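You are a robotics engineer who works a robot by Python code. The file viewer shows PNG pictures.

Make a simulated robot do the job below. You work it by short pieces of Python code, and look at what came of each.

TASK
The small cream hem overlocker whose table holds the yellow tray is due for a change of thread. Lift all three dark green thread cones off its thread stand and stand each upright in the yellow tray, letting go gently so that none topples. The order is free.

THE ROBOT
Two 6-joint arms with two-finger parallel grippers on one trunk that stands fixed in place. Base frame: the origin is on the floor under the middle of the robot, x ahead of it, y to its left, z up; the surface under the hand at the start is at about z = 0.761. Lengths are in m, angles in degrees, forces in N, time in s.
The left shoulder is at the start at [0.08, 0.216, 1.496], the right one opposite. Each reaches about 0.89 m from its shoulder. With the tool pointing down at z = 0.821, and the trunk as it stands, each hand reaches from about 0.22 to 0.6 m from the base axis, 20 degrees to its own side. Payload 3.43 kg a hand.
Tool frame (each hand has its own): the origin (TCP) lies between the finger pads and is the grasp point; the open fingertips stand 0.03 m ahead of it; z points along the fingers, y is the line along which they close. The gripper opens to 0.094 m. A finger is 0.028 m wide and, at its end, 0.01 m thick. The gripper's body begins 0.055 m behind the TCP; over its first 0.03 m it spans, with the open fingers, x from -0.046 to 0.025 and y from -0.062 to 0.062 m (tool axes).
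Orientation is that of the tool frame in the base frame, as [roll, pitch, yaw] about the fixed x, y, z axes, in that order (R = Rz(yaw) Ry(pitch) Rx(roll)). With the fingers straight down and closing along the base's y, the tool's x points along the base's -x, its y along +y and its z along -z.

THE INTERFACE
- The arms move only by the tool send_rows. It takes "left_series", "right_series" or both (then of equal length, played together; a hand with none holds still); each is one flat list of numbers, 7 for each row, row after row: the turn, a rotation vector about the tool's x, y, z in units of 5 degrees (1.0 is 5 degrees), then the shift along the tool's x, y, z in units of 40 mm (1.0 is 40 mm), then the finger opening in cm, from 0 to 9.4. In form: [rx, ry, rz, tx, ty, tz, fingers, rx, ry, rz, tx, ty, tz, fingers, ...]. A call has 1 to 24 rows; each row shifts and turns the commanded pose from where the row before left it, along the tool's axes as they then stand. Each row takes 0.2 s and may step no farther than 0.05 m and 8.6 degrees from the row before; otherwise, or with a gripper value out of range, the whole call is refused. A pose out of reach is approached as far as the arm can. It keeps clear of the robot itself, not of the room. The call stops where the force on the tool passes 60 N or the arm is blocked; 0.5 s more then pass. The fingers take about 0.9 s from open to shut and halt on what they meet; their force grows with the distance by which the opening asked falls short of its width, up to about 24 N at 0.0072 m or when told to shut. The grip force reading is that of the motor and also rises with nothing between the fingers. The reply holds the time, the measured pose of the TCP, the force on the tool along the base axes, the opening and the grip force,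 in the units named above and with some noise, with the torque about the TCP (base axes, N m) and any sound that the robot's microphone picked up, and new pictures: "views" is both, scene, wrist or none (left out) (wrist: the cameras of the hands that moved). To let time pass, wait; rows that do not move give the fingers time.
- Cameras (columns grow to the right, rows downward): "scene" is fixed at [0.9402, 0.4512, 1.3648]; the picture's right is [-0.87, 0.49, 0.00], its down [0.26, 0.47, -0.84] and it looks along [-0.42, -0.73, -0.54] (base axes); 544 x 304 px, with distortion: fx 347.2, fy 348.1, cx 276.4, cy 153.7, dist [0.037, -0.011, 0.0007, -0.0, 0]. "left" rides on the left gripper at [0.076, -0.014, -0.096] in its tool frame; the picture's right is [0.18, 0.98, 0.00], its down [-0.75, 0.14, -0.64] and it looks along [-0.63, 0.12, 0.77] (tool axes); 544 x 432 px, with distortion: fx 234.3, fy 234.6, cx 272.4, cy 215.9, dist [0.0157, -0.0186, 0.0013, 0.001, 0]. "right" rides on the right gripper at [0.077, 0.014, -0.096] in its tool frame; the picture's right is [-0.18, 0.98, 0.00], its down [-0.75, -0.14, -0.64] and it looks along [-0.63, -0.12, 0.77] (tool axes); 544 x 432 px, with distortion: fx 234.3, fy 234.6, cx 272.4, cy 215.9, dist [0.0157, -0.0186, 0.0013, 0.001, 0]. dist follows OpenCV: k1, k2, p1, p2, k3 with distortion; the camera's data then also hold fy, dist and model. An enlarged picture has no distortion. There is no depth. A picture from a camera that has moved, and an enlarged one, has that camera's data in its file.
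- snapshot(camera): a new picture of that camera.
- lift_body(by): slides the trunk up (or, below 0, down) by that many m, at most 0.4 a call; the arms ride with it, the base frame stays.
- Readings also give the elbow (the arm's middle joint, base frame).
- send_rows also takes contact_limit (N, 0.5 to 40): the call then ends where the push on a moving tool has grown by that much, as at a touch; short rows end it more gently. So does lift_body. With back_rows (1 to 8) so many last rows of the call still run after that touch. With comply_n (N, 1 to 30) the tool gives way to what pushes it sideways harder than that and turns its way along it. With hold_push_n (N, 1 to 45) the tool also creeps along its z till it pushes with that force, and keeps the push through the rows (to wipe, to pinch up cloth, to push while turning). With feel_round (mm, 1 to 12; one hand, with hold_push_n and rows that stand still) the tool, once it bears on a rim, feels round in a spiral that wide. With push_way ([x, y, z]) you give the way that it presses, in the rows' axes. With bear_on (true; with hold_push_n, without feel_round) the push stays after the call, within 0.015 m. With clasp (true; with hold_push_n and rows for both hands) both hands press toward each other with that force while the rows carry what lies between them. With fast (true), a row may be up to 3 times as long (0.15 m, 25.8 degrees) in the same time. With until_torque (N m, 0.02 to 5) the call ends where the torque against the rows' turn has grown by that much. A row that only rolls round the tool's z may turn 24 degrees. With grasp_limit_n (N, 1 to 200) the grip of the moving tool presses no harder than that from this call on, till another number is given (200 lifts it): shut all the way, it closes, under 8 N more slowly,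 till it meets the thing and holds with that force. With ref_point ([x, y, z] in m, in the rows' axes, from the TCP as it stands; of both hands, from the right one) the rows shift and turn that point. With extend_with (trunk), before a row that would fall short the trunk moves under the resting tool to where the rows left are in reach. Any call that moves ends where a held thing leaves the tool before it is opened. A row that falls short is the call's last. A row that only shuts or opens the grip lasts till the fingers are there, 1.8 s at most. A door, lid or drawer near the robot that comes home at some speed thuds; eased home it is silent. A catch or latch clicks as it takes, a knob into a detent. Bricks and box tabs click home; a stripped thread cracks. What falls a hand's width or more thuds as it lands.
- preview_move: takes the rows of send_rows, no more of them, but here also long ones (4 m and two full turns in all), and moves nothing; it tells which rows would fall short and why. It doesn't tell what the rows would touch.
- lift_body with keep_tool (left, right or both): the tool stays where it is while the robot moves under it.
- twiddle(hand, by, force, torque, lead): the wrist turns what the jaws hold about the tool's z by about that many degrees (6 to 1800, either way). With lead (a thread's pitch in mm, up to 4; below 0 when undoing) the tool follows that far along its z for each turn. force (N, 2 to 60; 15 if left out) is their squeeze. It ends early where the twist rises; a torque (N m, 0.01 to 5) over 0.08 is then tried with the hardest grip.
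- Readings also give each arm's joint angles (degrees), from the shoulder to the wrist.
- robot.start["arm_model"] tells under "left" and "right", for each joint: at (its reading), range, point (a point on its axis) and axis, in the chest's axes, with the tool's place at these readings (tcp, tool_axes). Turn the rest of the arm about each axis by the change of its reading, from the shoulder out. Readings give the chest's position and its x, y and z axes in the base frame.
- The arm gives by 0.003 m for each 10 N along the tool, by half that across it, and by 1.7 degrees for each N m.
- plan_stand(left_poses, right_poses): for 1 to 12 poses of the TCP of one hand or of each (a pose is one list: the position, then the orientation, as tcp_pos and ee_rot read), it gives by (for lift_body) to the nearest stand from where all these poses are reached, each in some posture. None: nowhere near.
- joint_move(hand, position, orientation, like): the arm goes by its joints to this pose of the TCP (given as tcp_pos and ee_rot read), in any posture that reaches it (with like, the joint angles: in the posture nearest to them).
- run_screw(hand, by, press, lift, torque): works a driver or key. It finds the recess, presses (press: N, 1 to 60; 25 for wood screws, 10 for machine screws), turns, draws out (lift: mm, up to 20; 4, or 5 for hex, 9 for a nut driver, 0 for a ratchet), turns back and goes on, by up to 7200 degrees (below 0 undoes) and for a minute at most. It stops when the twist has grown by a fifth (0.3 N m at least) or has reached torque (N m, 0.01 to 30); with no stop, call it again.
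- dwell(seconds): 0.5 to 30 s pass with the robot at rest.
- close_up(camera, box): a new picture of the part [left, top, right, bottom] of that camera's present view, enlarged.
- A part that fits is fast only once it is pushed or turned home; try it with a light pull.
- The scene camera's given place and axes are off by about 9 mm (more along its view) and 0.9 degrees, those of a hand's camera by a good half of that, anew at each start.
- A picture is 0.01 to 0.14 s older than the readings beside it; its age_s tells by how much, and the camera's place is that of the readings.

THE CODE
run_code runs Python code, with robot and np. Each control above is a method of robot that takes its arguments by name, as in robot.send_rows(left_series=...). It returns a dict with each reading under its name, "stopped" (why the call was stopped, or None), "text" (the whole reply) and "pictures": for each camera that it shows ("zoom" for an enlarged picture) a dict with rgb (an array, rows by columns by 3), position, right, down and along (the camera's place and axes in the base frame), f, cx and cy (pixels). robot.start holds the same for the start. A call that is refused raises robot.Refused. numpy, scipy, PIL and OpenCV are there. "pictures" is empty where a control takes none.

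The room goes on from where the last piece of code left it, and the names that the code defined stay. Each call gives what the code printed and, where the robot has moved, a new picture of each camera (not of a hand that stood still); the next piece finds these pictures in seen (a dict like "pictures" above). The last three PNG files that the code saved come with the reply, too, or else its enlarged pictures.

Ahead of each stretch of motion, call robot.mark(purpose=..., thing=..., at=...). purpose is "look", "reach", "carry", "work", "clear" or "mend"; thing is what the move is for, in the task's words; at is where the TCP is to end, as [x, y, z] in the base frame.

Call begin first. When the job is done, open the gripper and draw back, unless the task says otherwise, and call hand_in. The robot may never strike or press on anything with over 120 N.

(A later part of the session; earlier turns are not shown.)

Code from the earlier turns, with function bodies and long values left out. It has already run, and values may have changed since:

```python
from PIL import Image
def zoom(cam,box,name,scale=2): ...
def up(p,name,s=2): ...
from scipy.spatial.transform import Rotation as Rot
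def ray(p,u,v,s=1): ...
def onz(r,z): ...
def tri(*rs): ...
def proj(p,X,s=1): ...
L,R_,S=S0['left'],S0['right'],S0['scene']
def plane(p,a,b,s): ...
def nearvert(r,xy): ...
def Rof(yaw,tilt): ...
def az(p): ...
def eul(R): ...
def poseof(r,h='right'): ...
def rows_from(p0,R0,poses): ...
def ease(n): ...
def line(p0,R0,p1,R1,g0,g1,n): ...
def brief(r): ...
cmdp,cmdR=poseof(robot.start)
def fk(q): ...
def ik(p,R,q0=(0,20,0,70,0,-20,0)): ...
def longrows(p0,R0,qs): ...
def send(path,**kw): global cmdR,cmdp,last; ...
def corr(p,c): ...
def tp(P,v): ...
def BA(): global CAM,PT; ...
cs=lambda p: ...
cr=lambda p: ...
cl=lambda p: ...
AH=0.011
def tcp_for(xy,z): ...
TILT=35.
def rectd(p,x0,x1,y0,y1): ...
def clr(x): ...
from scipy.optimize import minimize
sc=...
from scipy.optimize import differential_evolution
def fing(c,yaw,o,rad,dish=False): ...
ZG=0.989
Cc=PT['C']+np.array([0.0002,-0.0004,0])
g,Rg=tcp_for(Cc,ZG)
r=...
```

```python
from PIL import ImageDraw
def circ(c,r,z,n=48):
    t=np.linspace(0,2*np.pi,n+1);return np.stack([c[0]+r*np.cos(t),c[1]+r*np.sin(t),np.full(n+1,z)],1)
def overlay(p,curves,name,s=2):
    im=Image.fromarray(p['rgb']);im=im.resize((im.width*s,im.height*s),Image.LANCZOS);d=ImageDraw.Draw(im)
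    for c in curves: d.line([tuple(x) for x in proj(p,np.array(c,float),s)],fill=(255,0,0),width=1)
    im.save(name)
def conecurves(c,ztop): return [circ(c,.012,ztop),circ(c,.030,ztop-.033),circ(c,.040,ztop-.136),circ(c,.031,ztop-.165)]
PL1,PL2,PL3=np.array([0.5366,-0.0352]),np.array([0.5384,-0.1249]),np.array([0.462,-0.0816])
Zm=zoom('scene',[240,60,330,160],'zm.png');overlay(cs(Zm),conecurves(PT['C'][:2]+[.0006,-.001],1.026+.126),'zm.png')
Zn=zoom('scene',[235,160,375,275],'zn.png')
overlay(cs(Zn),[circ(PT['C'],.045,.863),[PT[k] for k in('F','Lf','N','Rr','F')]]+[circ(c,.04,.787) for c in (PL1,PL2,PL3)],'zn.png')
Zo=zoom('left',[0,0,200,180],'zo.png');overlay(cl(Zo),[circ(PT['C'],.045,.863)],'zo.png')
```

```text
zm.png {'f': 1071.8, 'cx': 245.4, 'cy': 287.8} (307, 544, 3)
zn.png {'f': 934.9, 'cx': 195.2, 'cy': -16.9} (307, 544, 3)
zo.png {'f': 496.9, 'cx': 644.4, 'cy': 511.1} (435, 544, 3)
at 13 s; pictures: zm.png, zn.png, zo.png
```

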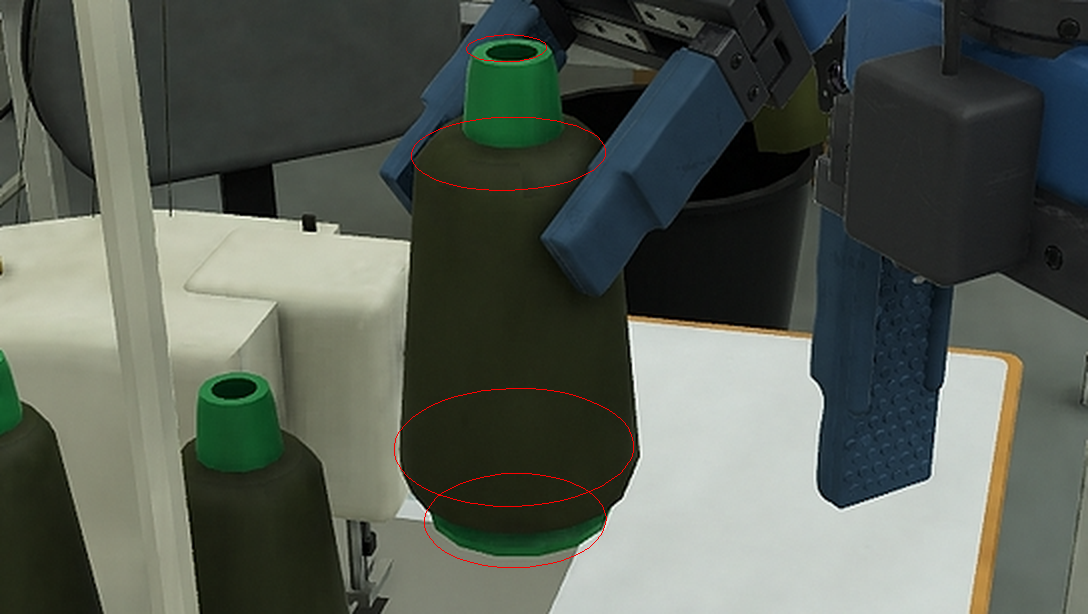

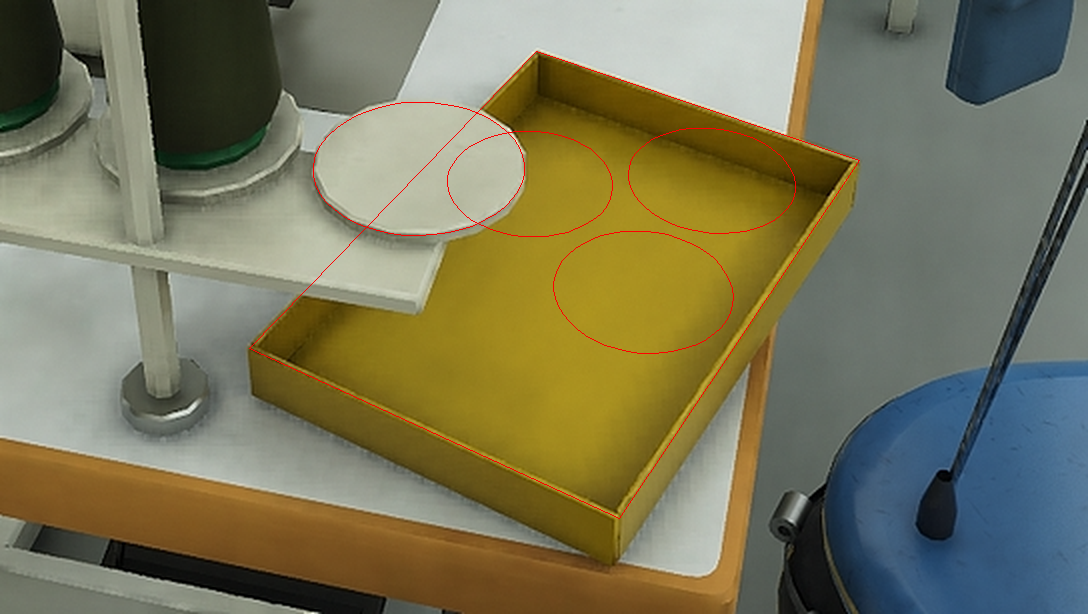

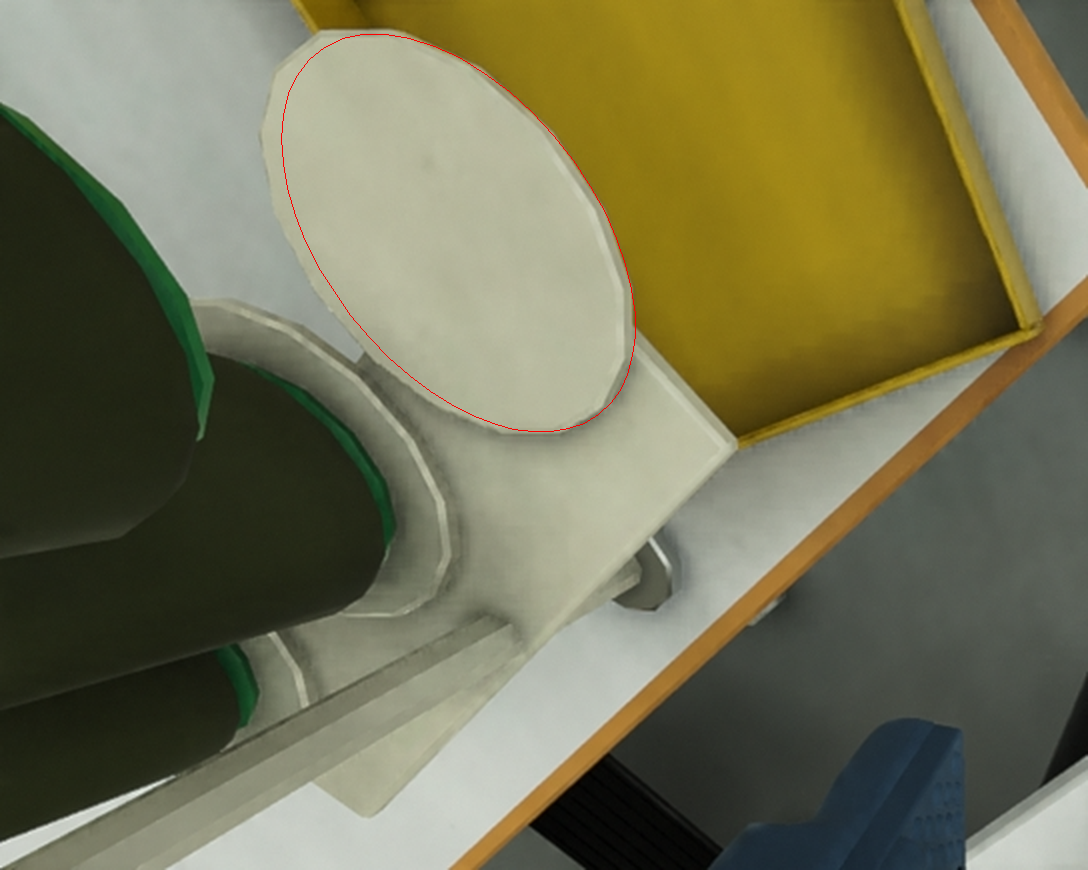

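```python
def tcp_for(xy,z,dy=0):
    a=az(xy)+dy;h=np.array([np.cos(np.radians(a)),np.sin(np.radians(a))])
    return np.r_[np.array(xy[:2])-AH*h,z],Rof(a,TILT)
def sm(t,a,b):
    s=np.clip((t-a)/(b-a),0,1);return 0.5-0.5*np.cos(np.pi*s)
def slerp(R0,R1,s): return R0@Rot.from_rotvec(Rot.from_matrix(R0.T@R1).as_rotvec()*s).as_matrix()
g,Rg=tcp_for(PL1,0.898,-3)
n=20;path=[]
for t in np.arange(1,n+1)/n:
    a=sm(t,0,.52);b=sm(t,.1,1)
    path.append((np.r_[cmdp[:2]+(g-cmdp)[:2]*a,cmdp[2]+(g-cmdp)[2]*b],slerp(cmdR,Rg,a),0))
print(np.array([p[0] for p in path[7:13]]))
pv=robot.preview_move(right_series=rows_from(cmdp,cmdR,path))['text'];print(pv)
if 'every row' in pv:
    r=send(path)
    Zn=zoom('scene',[235,130,375,275],'zn.png');overlay(cs(Zn),conecurves(PL1,r['right_tcp_pos'][2]+.038),'zn.png')
    Zo=zoom('left',[60,0,260,160],'zo.png');overlay(cl(Zo),conecurves(PL1,r['right_tcp_pos'][2]+.038),'zo.png')
```

```text
[[ 0.5373 -0.0445  1.06  ]
 [ 0.5301 -0.0407  1.0429]
 [ 0.5265 -0.0389  1.0248]
 [ 0.5262 -0.0387  1.006 ]
 [ 0.5262 -0.0387  0.9872]
 [ 0.5262 -0.0387  0.9691]]
every row is in reach
stopped None t 17.3
  right_tcp_pos [0.5258, -0.0375, 0.8972]
  right_ee_rot [-180.0, 55.0, -161.2]
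  right_contact_force [0.6, 0.0, -2.0]
  right_torque [0.0, 0.0, -0.02]
  right_gripper_width 0.0631
  right_grasp_force 23.6
  right_joint angles [-23.4, -3.6, 0.0, 78.9, -10.7, -20.9, 12.7]
  chest position [0.0011, -0.0004, 1.4954]
  err [-0.0004  0.0012 -0.0008] [-0.      0.      0.1613]
zn.png {'f': 740.8, 'cx': 211.1, 'cy': 50.3} (307, 544, 3)
zo.png {'f': 605.2, 'cx': 573.2, 'cy': 579.4} (435, 544, 3)
at 17 s; pictures: scene, right, zn.png, zo.png
```

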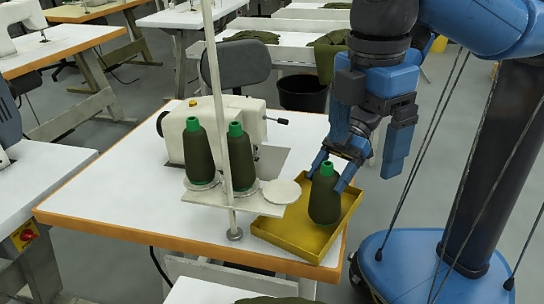

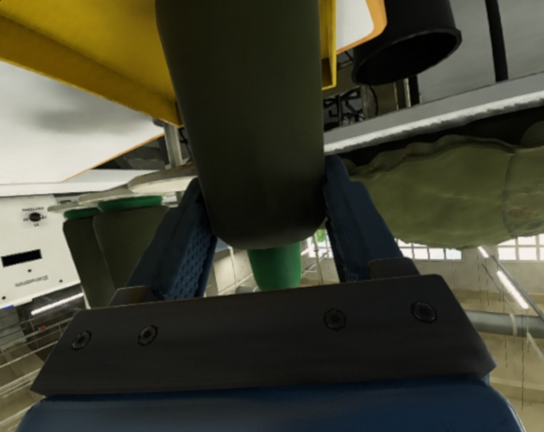

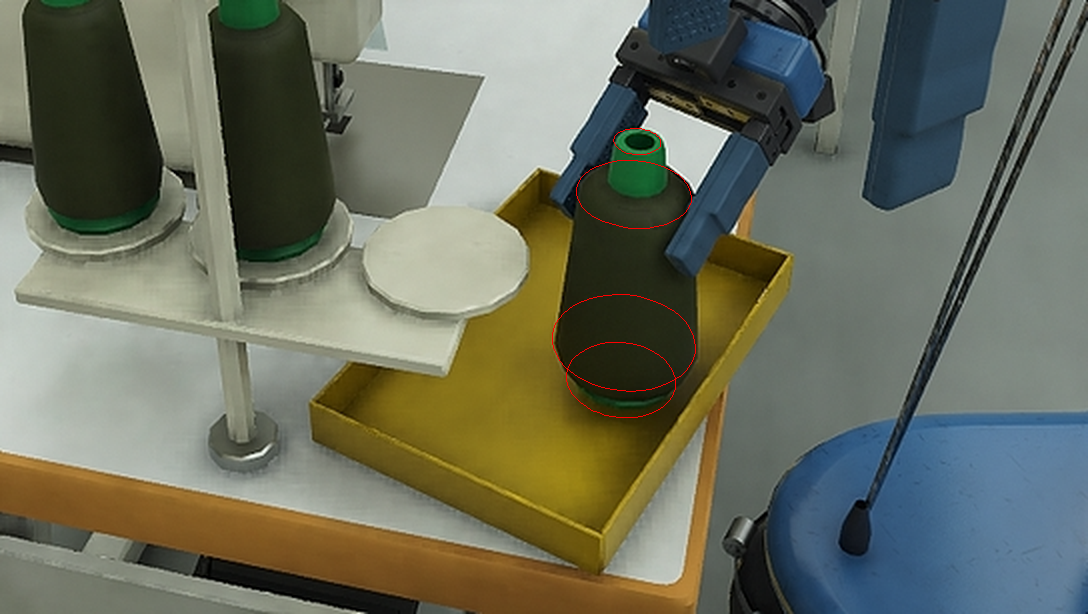

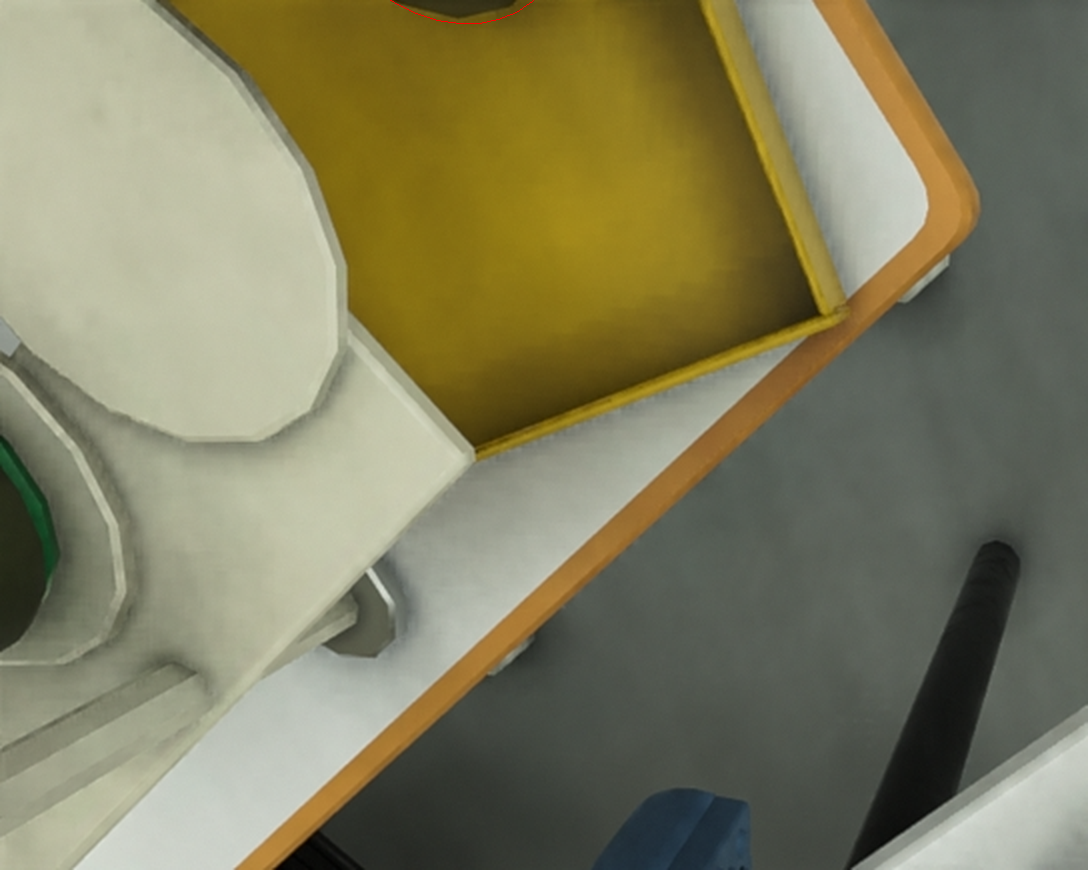

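```python
print('tray corners in hand cam',proj(cr(seen['right']),[PT['N'],PT['Lf']]))
def touch(n,step=.0015):
    return send([(cmdp+[0,0,-step*(i+1)],cmdR,0) for i in range(n)],contact_limit=3.0)
r=touch(14);print(r['text'][:400])
Zn=zoom('scene',[285,150,365,240],'zn.png')
```

```text
tray corners in hand cam [[336.7982  80.3317]
 [177.8944 122.5742]]
stopped stopped in row 11 (right hand): the force on the tool changed by as much as was asked; the commanded pose now lies on the row's line, as far along as the tool got t 19.9
  right_tcp_pos [0.5266, -0.0379, 0.8849]
  right_ee_rot [179.9, 54.8, -161.3]
  right_contact_force [-0.5, 0.3, -1.5]
  right_torque [0.03, 0.01, -0.02]
  right_gripper_width 0.0631
  right_grasp_force 23.7
  right_joint angles [-23.3, -2.6, 0.0, 75.6, -11.8, -18.6, 13.8]
  chest position [0.0014, -0.0004, 1.4954]
  err [0.0004 0.0008 0.0079] [-0.0095  0.2079  0.1431]
time: 19.9
left_tcp_pos: [0.6391, 0.1679, 1.1338]
left_ee_rot: [179.9, -0.1, 180.0]
left_contact_force: [-0.3, 0.1, -0.9]
left_torque: [0.03, -0.02, -0.01]
left_gripper_width: 0.094
left_grasp_force: 0.0
left_joint angles: [-4.8, 39.2, 0.0, 75.8, 0.0, -115.0, 4.8]
left_elbow: [0.3361, 0.196, 1.2362]
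right_tcp_pos: [0.5266, -0.0379, 0.8849]
right_ee_rot: [179.9, 54.8, -161.3]
right_contact_force: [
zn.png {'f': 1191.8, 'cx': 105.5, 'cy': 12.5} (307, 544, 3)
at 20 s; pictures: scene, right, zn.png
```

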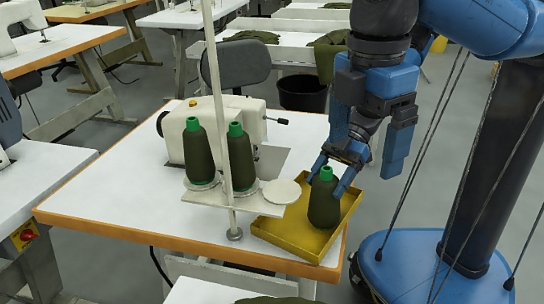

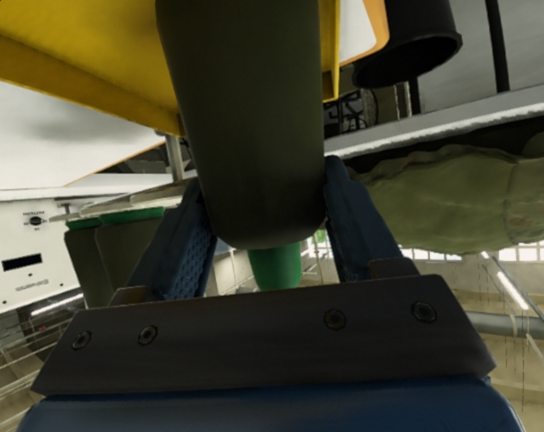

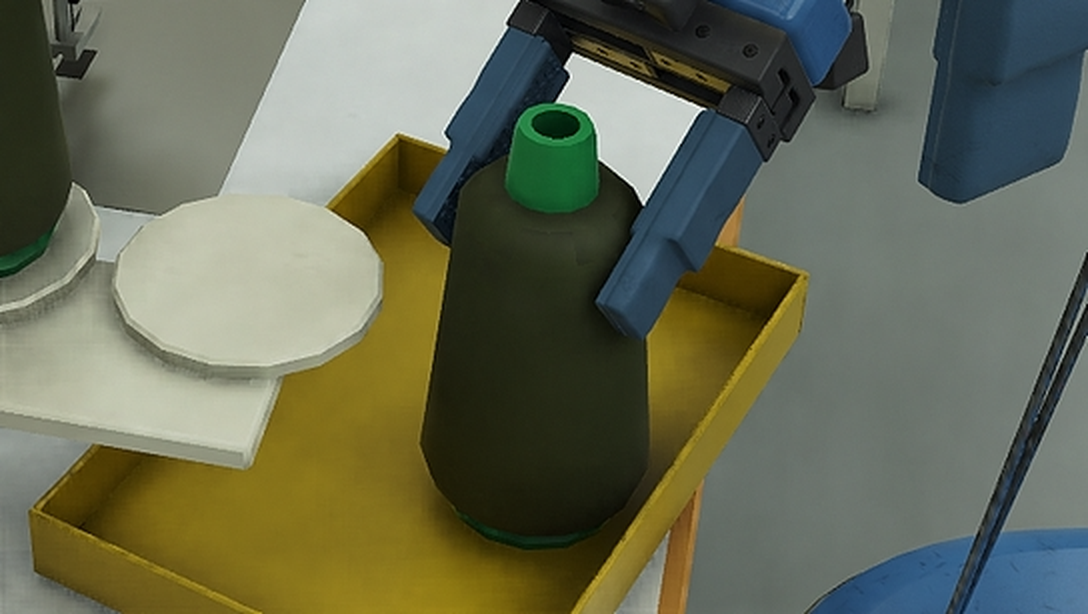

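```python
def release(up_to=0.985,back=0.02,n=8,g1=8.0):
    h=cmdR[:2,2]/np.linalg.norm(cmdR[:2,2]);e=np.r_[cmdp[:2]-back*h,up_to]
    path=[(cmdp,cmdR,6.4),(cmdp,cmdR,7.2)]
    for t in np.arange(1,n+1)/n:
        path.append((np.r_[cmdp[:2]-back*h*sm(t,.3,1),cmdp[2]+(up_to-cmdp[2])*sm(t,0,1)],cmdR,7.2 if t<.55 else g1))
    return path,e
path,e=release()
robot.mark(purpose='clear',thing='first dark green thread cone',at=[float(x) for x in e])
r=send(path)
Zn=zoom('scene',[165,105,375,275],'zn.png');overlay(cs(Zn),conecurves(PL1,.923)[:3],'zn.png')
overlay(cr(robot.snapshot(camera='right')['pictures']['right']),conecurves(PT['B'],1.026)[:3]+conecurves(PT['A'],1.026)[:3],'r.png')
```

```text
stopped None t 22.5
  right_tcp_pos [0.5057, -0.0436, 0.9849]
  right_ee_rot [179.9, 54.7, -161.3]
  right_contact_force [0.2, -0.7, 0.2]
  right_torque [0.01, 0.04, 0.0]
  right_gripper_width 0.0801
  right_grasp_force 0.0
  right_joint angles [-23.8, -10.0, 0.0, 101.5, -6.9, -37.1, 8.4]
  chest position [0.0011, -0.0003, 1.4954]
  err [-0.002   0.0008 -0.0001] [-0.0321  0.0947 -0.    ]
zn.png {'f': 631.5, 'cx': 283.5, 'cy': 88.2} (307, 544, 3)
at 22 s; pictures: scene, right, zn.png, r.png
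```

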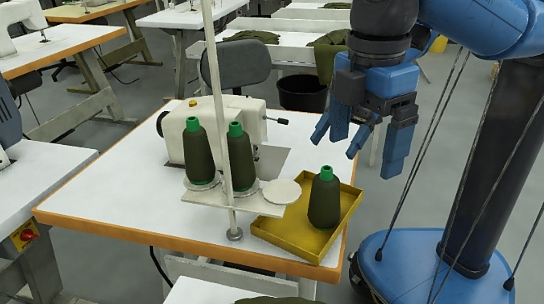

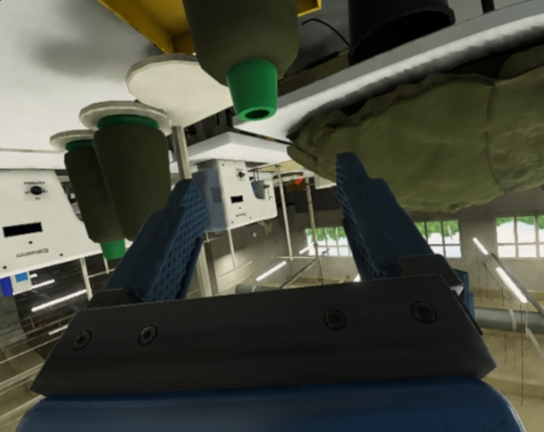

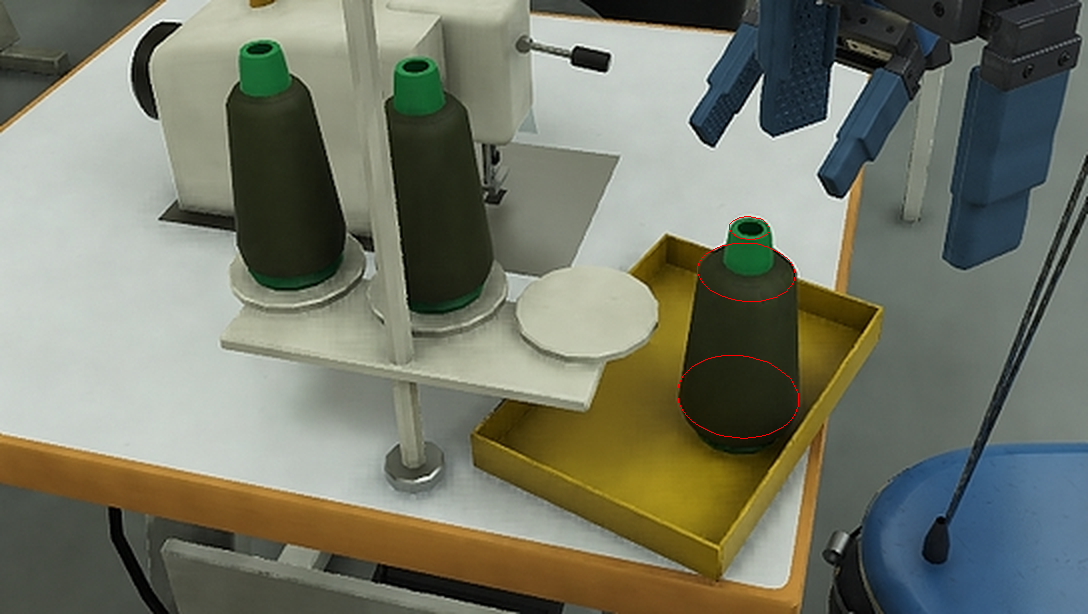

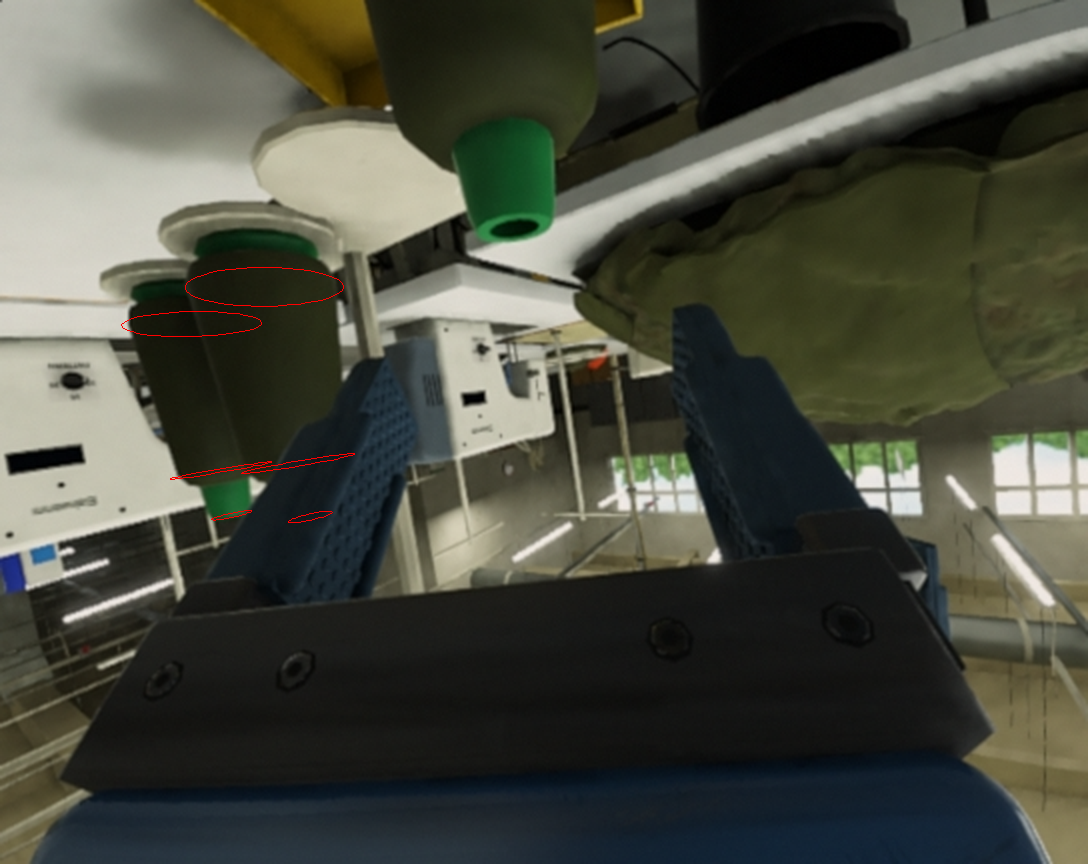

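```python
Q1=tri(ray(cr(seen['right']),514,228,2),ray(cs(Zn),751,228,2));print(Q1)
def approach(c,n=16,lat_end=.55,op=8.2):
    g,Rg=tcp_for(c,ZG);h=Rg[:2,2]/np.linalg.norm(Rg[:2,2]);l=np.array([-h[1],h[0]])
    w=cmdp[:2]-g[:2];path=[]
    for t in np.arange(1,n+1)/n:
        a=sm(t,0,lat_end);b=sm(t,0,1)
        xy=g[:2]+h*(w@h)*(1-b)+l*(w@l)*(1-a)
        path.append((np.r_[xy,cmdp[2]+(g[2]-cmdp[2])*b+0.012*np.sin(np.pi*b)],slerp(cmdR,Rg,a),op))
    return path,g
def handpts(op):
    P=[]
    for sgn in(-1,1):
        for x in(-.014,0,.014):
            for z in np.arange(-.055,.031,.005):
                for y in(op/2,op/2+(.011 if z>0 else .02)): P.append((x,sgn*y,z))
    for x in np.linspace(-.046,.025,5):
        for y in np.linspace(-.062,.062,13):
            for z in(-.055,-.085,-.12): P.append((x,y,z))
    for x in(.06,.105):
        for y in(-.015,.014,.043):
            for z in(-.08,-.13): P.append((x,y,z))
    return np.array(P)
def cone_clear(P,c,ztop):
    rad=np.interp(P[:,2]-ztop,[-.162,-.136,-.033,0],[.03,.04,.03,.014]);d=np.linalg.norm(P[:,:2]-c[:2],axis=1)-rad
    up_=np.maximum(P[:,2]-ztop,0);return np.where(up_>0,np.hypot(np.maximum(d,0),up_),d).min()
def check(path,cones,held=False):
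    o={}
    for p,R,g_ in path:
        P=p+handpts(.063 if held else g_/100)@R.T
        for k,(c,zt) in cones.items(): o[k]=min(o.get(k,9),cone_clear(P,c,zt))
        o['pole']=min(o.get('pole',9),np.linalg.norm(P[:,:2]-PT['pole'][:2],axis=1).min()-.009)
        o['lever']=min(o.get('lever',9),np.linalg.norm(P-PT['lev'],axis=1).min()-.012)
        if held:
            c=p[:2]+AH*R[:2,2]/np.linalg.norm(R[:2,2]);zt0=p[2]+.038
            C_=np.concatenate([circ(c,np.interp(d,[-.162,-.15,-.136,-.033,0],[.03,.036,.04,.03,.012]),zt0+d) for d in np.arange(-.162,0,.004)])
            for k,(cc,zt) in cones.items(): o['c'+k]=min(o.get('c'+k,9),cone_clear(C_,cc,zt))
            o['cpole']=min(o.get('cpole',9),np.linalg.norm(C_[:,:2]-PT['pole'][:2],axis=1).min()-.009)
            d=np.hypot(np.maximum(np.linalg.norm(C_[:,:2]-PT['C'][:2],axis=1)-.046,0),np.maximum(abs(C_[:,2]-.858)-.006,0));o['cdish']=min(o.get('cdish',9),d.min())
    print({k:round(float(v),4) for k,v in o.items()},robot.preview_move(right_series=rows_from(cmdp,cmdR,path))['text']);return min(o.values())
path,g=approach(PT['B']+[0,-.0004,0])
if check(path,dict(one=(Q1[0],.923),B=(PT['B'],1.026),A=(PT['A'],1.026)))>.006:
    robot.mark(purpose='reach',thing='middle dark green thread cone',at=[float(x) for x in g])
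    r=send(path)
    Zj2=zoom('scene',[175,80,305,210],'zj.png')
```

```text
(array([ 0.5359, -0.0352,  0.9232]), [0.0007, 0.0007])
{'one': 0.0368, 'B': 0.0076, 'A': 0.0174, 'pole': 0.0202, 'lever': 0.0941} every row is in reach
stopped None t 26.2
  right_tcp_pos [0.6833, -0.1549, 0.9896]
  right_ee_rot [179.7, 55.3, -174.5]
  right_contact_force [-0.2, -0.2, -0.3]
  right_torque [0.01, 0.01, 0.0]
  right_gripper_width 0.0831
  right_grasp_force 0.1
  right_joint angles [-5.8, 13.6, 0.0, 74.8, 0.2, -33.1, -0.1]
  chest position [0.0011, -0.0004, 1.4954]
  err [-0.0015 -0.0011  0.0006] [ 0.2004 -0.2815 -0.1439]
zj.png {'f': 823.8, 'cx': 357.9, 'cy': 174.1} (307, 544, 3)
at 26 s; pictures: scene, right, zj.png
```

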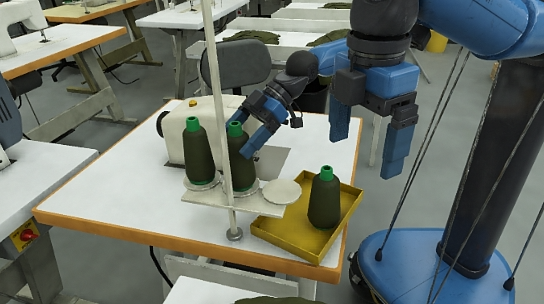

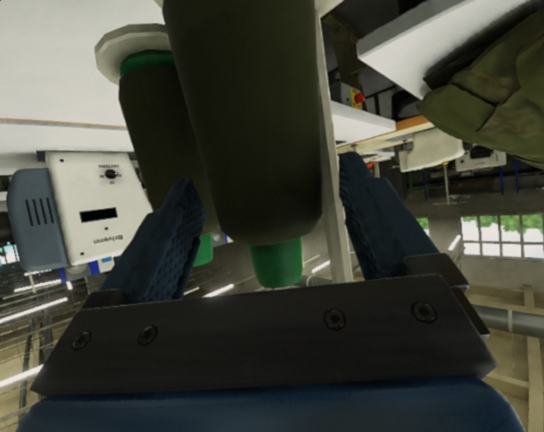

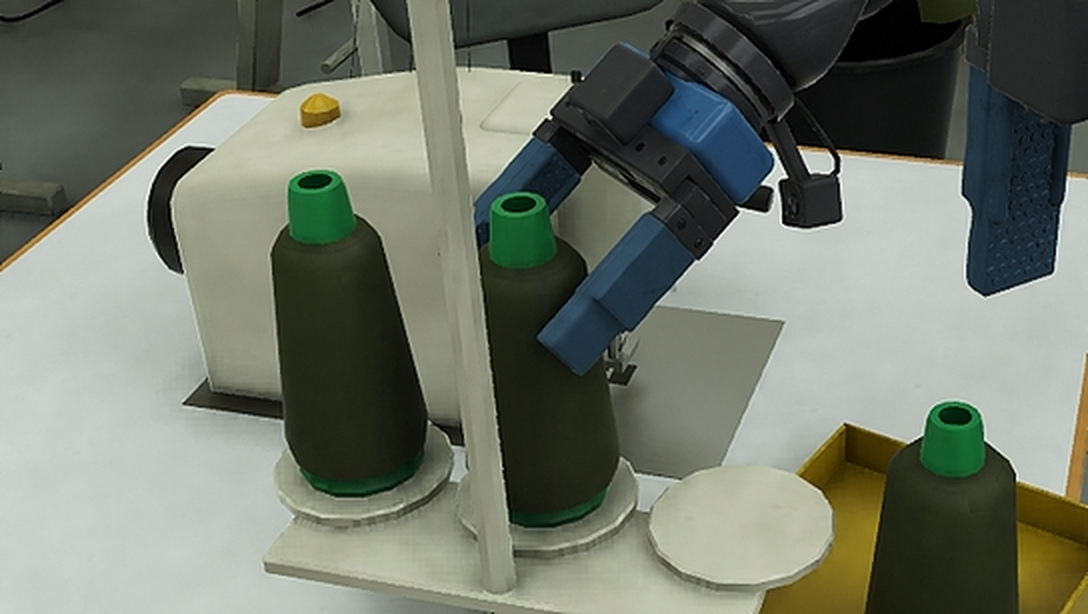

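```python
r=send([(cmdp,cmdR,0)])
GB=poseof(r)
def carry(c,dy,zend,lift=.04,n=24,t1=.22,ta=.12,tb=.66,t2=.56):
    g,Rg=tcp_for(c,zend,dy);path=[]
    for t in np.arange(1,n+1)/n:
        a=sm(t,ta,tb)
        z=cmdp[2]+lift*sm(t,0,t1)+(zend-cmdp[2]-lift)*sm(t,t2,1)
        path.append((np.r_[cmdp[:2]+(g-cmdp)[:2]*a,z],slerp(cmdR,Rg,a),0))
    return path,g
PL2=np.array([0.5378,-0.1253])
path,g=carry(PL2,1,0.894)
m=check(path,dict(one=(Q1[0],.923),A=(PT['A'],1.026)),held=True)
if 0.059<r['right_gripper_width']<0.067 and m>.007:
    robot.mark(purpose='carry',thing='middle dark green thread cone',at=[float(g[0]),float(g[1]),0.886])
    r=send(path)
    Zn=zoom('scene',[235,130,375,275],'zn.png');overlay(cs(Zn),conecurves(PL2,r['right_tcp_pos'][2]+.037)[:3]+conecurves(Q1[0],.923)[:3],'zn.png')
```

```text
stopped None t 27.5
  right_tcp_pos [0.6835, -0.1552, 0.9901]
  right_ee_rot [179.9, 55.4, -174.2]
  right_contact_force [-0.7, 0.4, 0.8]
  right_torque [-0.01, 0.02, 0.03]
  right_gripper_width 0.0576
  right_grasp_force 24.1
  right_joint angles [-5.7, 13.7, 0.0, 74.8, 0.2, -33.2, -0.2]
  chest position [0.0008, -0.0003, 1.4954]
  err [-0.0013 -0.0014  0.0011] [ 0.0975 -0.3921 -0.008 ]
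{'one': 0.0148, 'A': 0.0233, 'pole': 0.0203, 'lever': 0.0709, 'cone': 0.0114, 'cA': 0.0204, 'cpole': 0.0162, 'cdish': 0.0117} every row is in reach
at 28 s; pictures: scene, right
```

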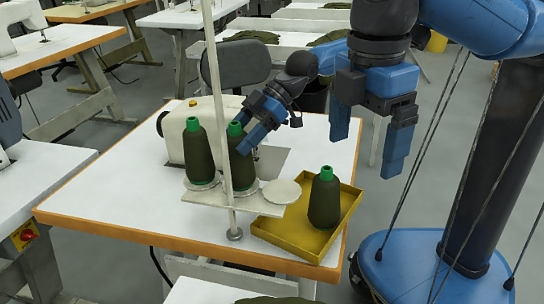

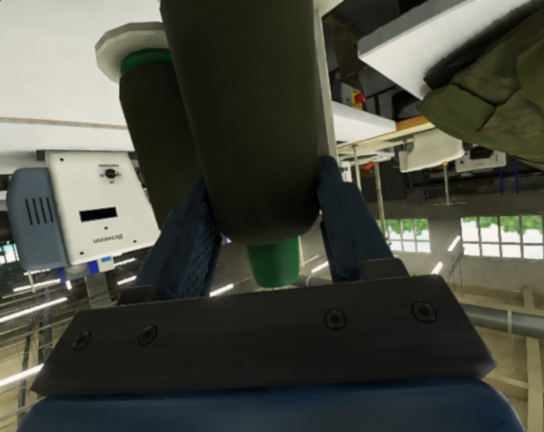

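```python
path,g=carry(PL2,1,0.895)
robot.mark(purpose='carry',thing='middle dark green thread cone',at=[float(g[0]),float(g[1]),0.887])
r=send(path)
Zn=zoom('scene',[235,130,375,275],'zn.png');overlay(cs(Zn),conecurves(PL2,r['right_tcp_pos'][2]+.036)[:3]+conecurves(Q1[0],.923)[:3],'zn.png')
```

```text
stopped None t 32.7
  right_tcp_pos [0.5274, -0.1283, 0.8961]
  right_ee_rot [179.9, 55.3, -167.7]
  right_contact_force [0.6, -0.6, -2.0]
  right_torque [0.02, 0.02, -0.01]
  right_gripper_width 0.0575
  right_grasp_force 23.8
  right_joint angles [-10.4, -7.4, 0.0, 82.3, 4.7, -19.8, -5.5]
  chest position [0.0013, -0.0004, 1.4954]
  err [ 0.0004 -0.0007  0.0011] [ 0.1196 -0.281   0.1493]
zn.png {'f': 740.8, 'cx': 211.1, 'cy': 50.3} (307, 544, 3)
at 33 s; pictures: scene, right, zn.png
```

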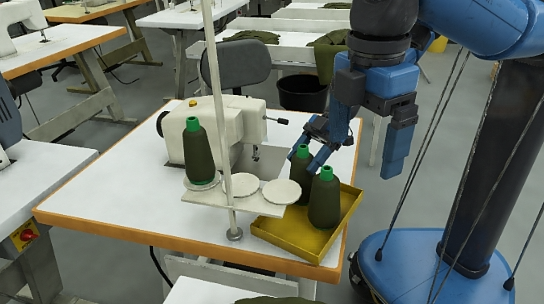

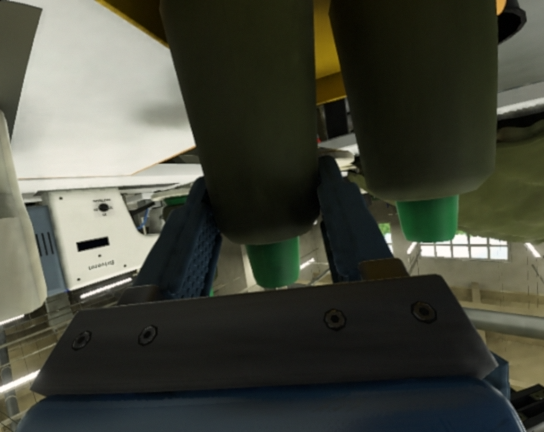

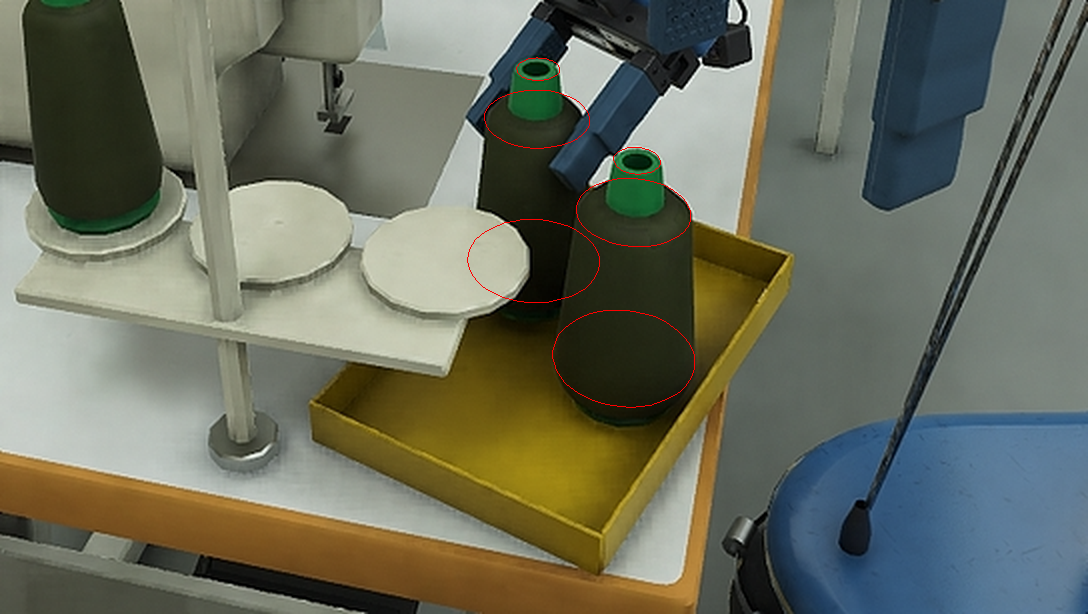

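```python
r=touch(11)
def release(g0,g0b,up_to=0.985,back=0.012,n=8,g1=8.2):
    h=cmdR[:2,2]/np.linalg.norm(cmdR[:2,2]);e=np.r_[cmdp[:2]-back*h,up_to]
    path=[(cmdp,cmdR,g0),(cmdp,cmdR,g0b)]
    for t in np.arange(1,n+1)/n:
        path.append((np.r_[cmdp[:2]-back*h*sm(t,.3,1),cmdp[2]+(up_to-cmdp[2])*sm(t,0,1)],cmdR,g0b if t<.7 else g1))
    return path,e
if r['stopped'] and .883<r['right_tcp_pos'][2]<.890:
    path,e=release(5.9,6.8,up_to=.995)
    robot.mark(purpose='clear',thing='middle dark green thread cone',at=[float(x) for x in e])
    r=send(path)
Zn=zoom('scene',[165,105,375,275],'zn.png')
Rn=robot.snapshot(camera='right')['pictures']['right'];overlay(cr(Rn),conecurves(PT['A'],1.026)[:3],'r.png')
print('machine back corners',[onz(ray(cr(R_),u,v,2),.94) for u,v in [(605,305),(612,410),(500,428),(450,560)]])
```

```text
stopped stopped in row 8 (right hand): the force on the tool changed by as much as was asked; the commanded pose now lies on the row's line, as far along as the tool got t 34.8
  right_tcp_pos [0.5271, -0.1271, 0.887]
  right_ee_rot [-179.9, 55.3, -167.7]
  right_contact_force [-0.2, -0.7, 1.5]
  right_torque [-0.05, -0.08, -0.03]
  right_gripper_width 0.0575
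  right_grasp_force 23.6
  right_joint angles [-10.4, -6.8, 0.0, 80.0, 5.0, -18.0, -5.8]
  chest position [0.0011, -0.0003, 1.4954]
  err [0.0001 0.0005 0.0085] [ 0.0079 -0.3053 -0.0149]
stopped None t 37.5
  right_tcp_pos [0.5154, -0.1301, 0.9951]
  right_ee_rot [-179.8, 55.2, -167.7]
  right_contact_force [0.1, -0.9, 0.1]
  right_torque [-0.01, -0.02, 0.01]
  right_gripper_width 0.0816
  right_grasp_force 0.1
  right_joint angles [-10.4, -12.9, 0.0, 105.6, 2.4, -37.5, -3.1]
  chest position [0.0011, -0.0004, 1.4954]
  err [ 0.     -0.0005  0.0001] [-0.077   0.0856 -0.0822]
zn.png {'f': 631.5, 'cx': 283.5, 'cy': 88.2} (307, 544, 3)
machine back corners [array([ 0.5615, -0.3245,  0.94  ]), array([ 0.6264, -0.3268,  0.94  ]), array([ 0.6282, -0.3939,  0.94  ]), array([ 0.75  , -0.4638,  0.94  ])]
at 37 s; pictures: scene, right, zn.png, r.png
```

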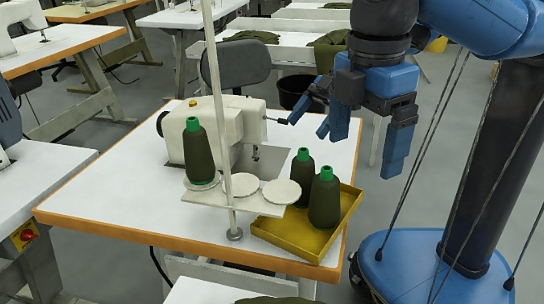

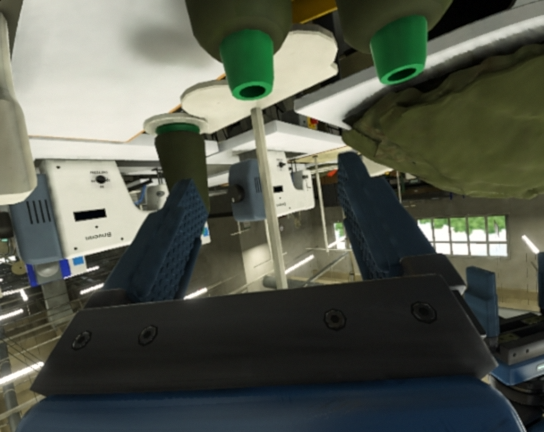

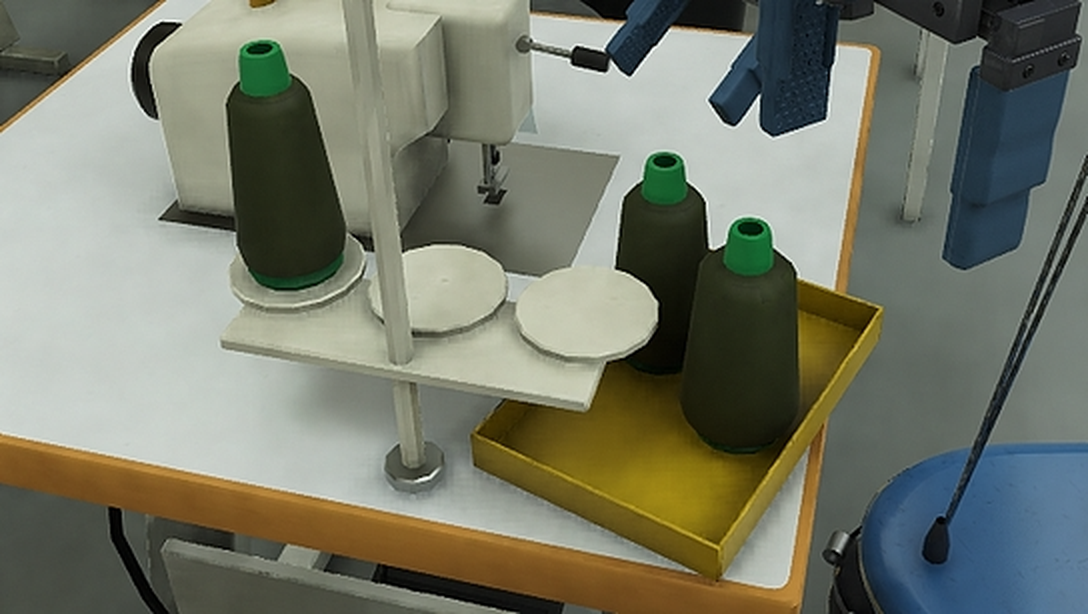

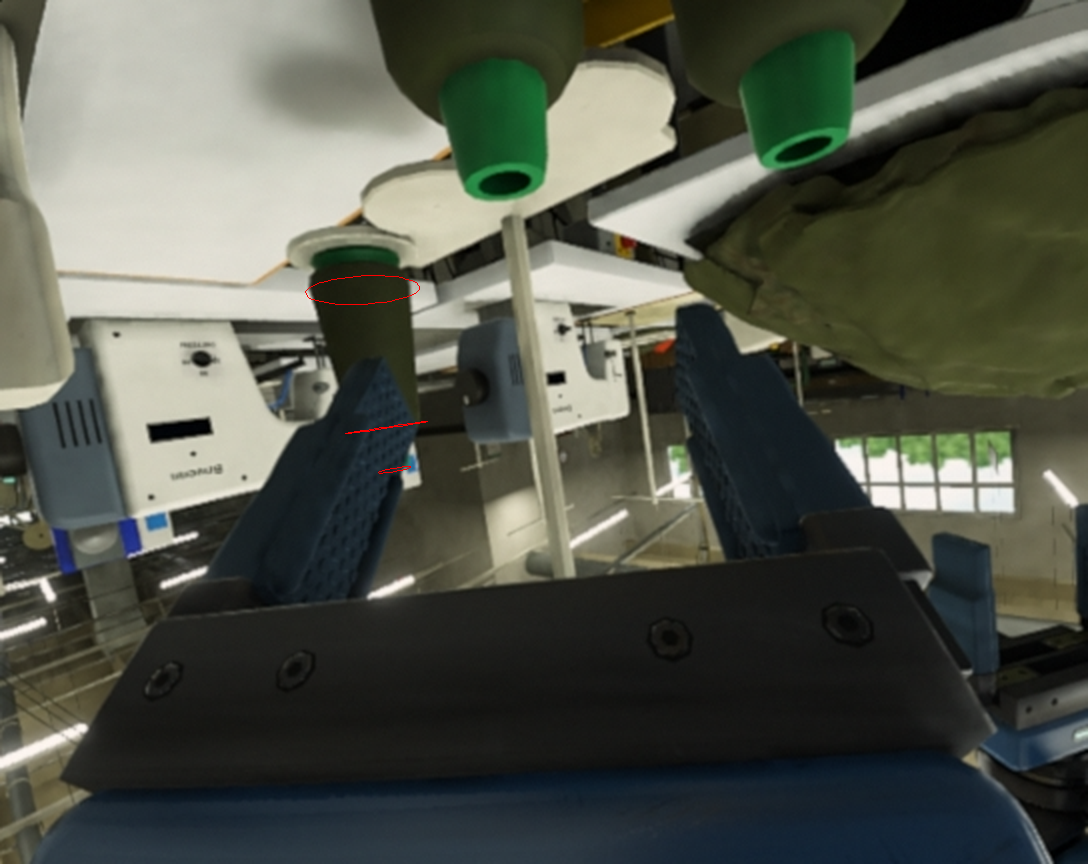

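```python
Q2=tri(ray(cr(Rn),505,183,2),ray(cs(Zn),664,160,2));Q1b=tri(ray(cr(Rn),804,150,2),ray(cs(Zn),750,228,2));print(Q2,Q1b)
path,g=approach(PT['A']+[0.0005,0.0003,0],n=17,lat_end=.68)
if check(path,dict(one=(Q1[0],.923),two=(Q2[0],.923),A=(PT['A'],1.026)))>.006:
    robot.mark(purpose='reach',thing='last dark green thread cone',at=[float(x) for x in g])
    r=send(path)
    Zj2=zoom('scene',[145,70,285,200],'zj.png')
```

```text
(array([ 0.5384, -0.1267,  0.9236]), [0.0002, 0.0002]) (array([ 0.5367, -0.0344,  0.9234]), [0.0, 0.0])
{'one': 0.0528, 'two': 0.0473, 'A': 0.0077, 'pole': 0.0447, 'lever': 0.0694} every row is in reach
stopped None t 41.3
  right_tcp_pos [0.7551, -0.2232, 0.9875]
  right_ee_rot [-179.8, 55.0, 179.4]
  right_contact_force [-0.5, 0.8, -0.2]
  right_torque [-0.01, 0.03, 0.01]
  right_gripper_width 0.0816
  right_grasp_force 0.1
  right_joint angles [0.7, 27.2, 0.0, 54.1, 0.0, -26.3, -0.1]
  chest position [0.0012, -0.0005, 1.4954]
  err [-0.0005 -0.0004 -0.0015] [-0.1147  0.0012 -0.193 ]
zj.png {'f': 823.8, 'cx': 416.9, 'cy': 197.6} (307, 544, 3)
at 41 s; pictures: scene, right, zj.png
```

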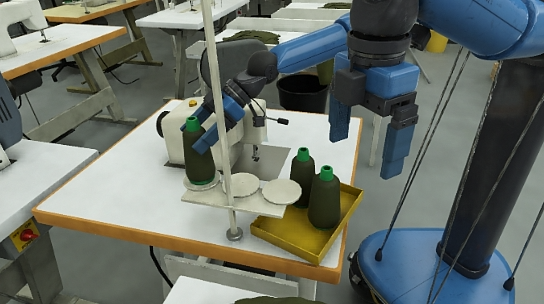

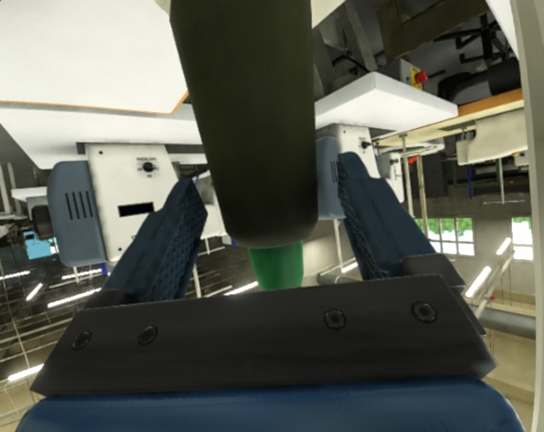

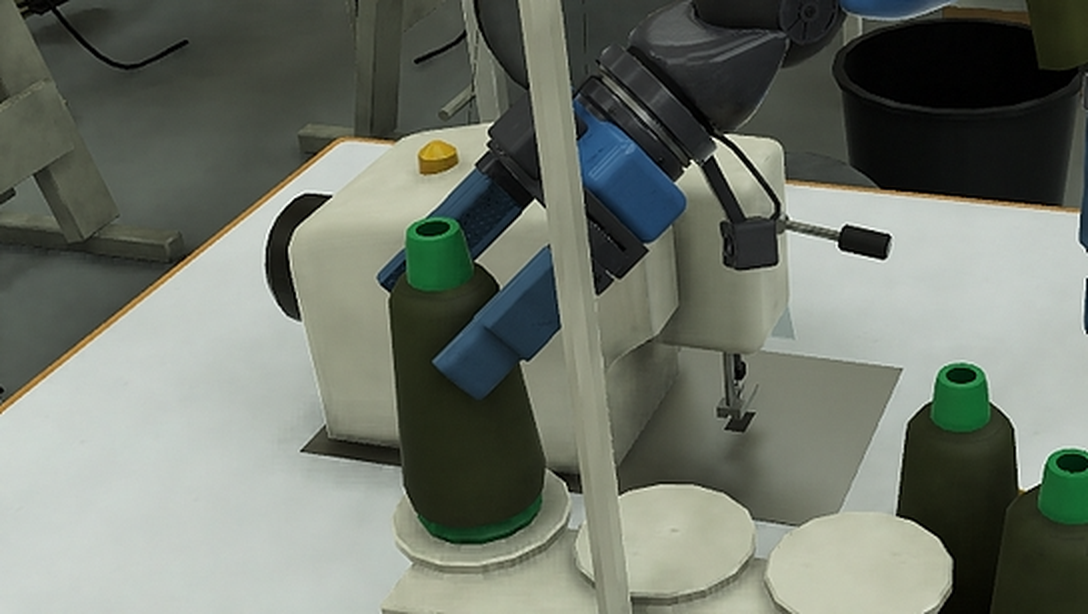

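```python
r=send([(cmdp,cmdR,0)])
GA=poseof(r)
PL3=np.array([0.4635,-0.085])
path,g=carry(PL3,0,1.055,lift=.092,n=23,t1=.42,ta=.12,tb=1.0,t2=.8)
m=check(path,dict(one=(Q1b[0],.923),two=(Q2[0],.923)),held=True)
if 0.050<r['right_gripper_width']<0.064 and m>.012:
    robot.mark(purpose='carry',thing='last dark green thread cone',at=[float(g[0]),float(g[1]),0.885])
    r=send(path)
    Zn=zoom('scene',[235,80,405,260],'zn.png');overlay(cs(Zn),conecurves(PL3,r['right_tcp_pos'][2]+.038)[:3],'zn.png')
```

```text
stopped None t 42.6
  right_tcp_pos [0.7547, -0.223, 0.9899]
  right_ee_rot [-179.6, 55.1, 179.7]
  right_contact_force [0.0, -0.1, 1.8]
  right_torque [-0.01, 0.0, -0.02]
  right_gripper_width 0.0544
  right_grasp_force 24.4
  right_joint angles [0.6, 27.2, 0.0, 54.2, -0.4, -26.4, 0.2]
  chest position [0.0009, -0.0003, 1.4954]
  err [-0.0009 -0.0002  0.0009] [-0.2299 -0.0983 -0.0571]
{'one': 0.1228, 'two': 0.0816, 'pole': 0.0386, 'lever': 0.1196, 'cone': 0.0439, 'ctwo': 0.034, 'cpole': 0.0465, 'cdish': 0.093} every row is in reach
stopped None t 47.6
  right_tcp_pos [0.4526, -0.0886, 1.0553]
  right_ee_rot [-180.0, 55.1, -161.4]
  right_contact_force [0.1, -0.5, -1.1]
  right_torque [-0.01, 0.03, 0.01]
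  right_gripper_width 0.0544
  right_grasp_force 24.4
  right_joint angles [-18.9, -20.6, 0.0, 122.5, -0.4, -46.9, 0.5]
  chest position [0.0011, -0.0004, 1.4954]
  err [-0.0005 -0.      0.0003] [ 0.0321 -0.0947 -0.3005]
zn.png {'f': 596.2, 'cx': 197.6, 'cy': 125.9} (307, 544, 3)
at 48 s; pictures: scene, right, zn.png
```

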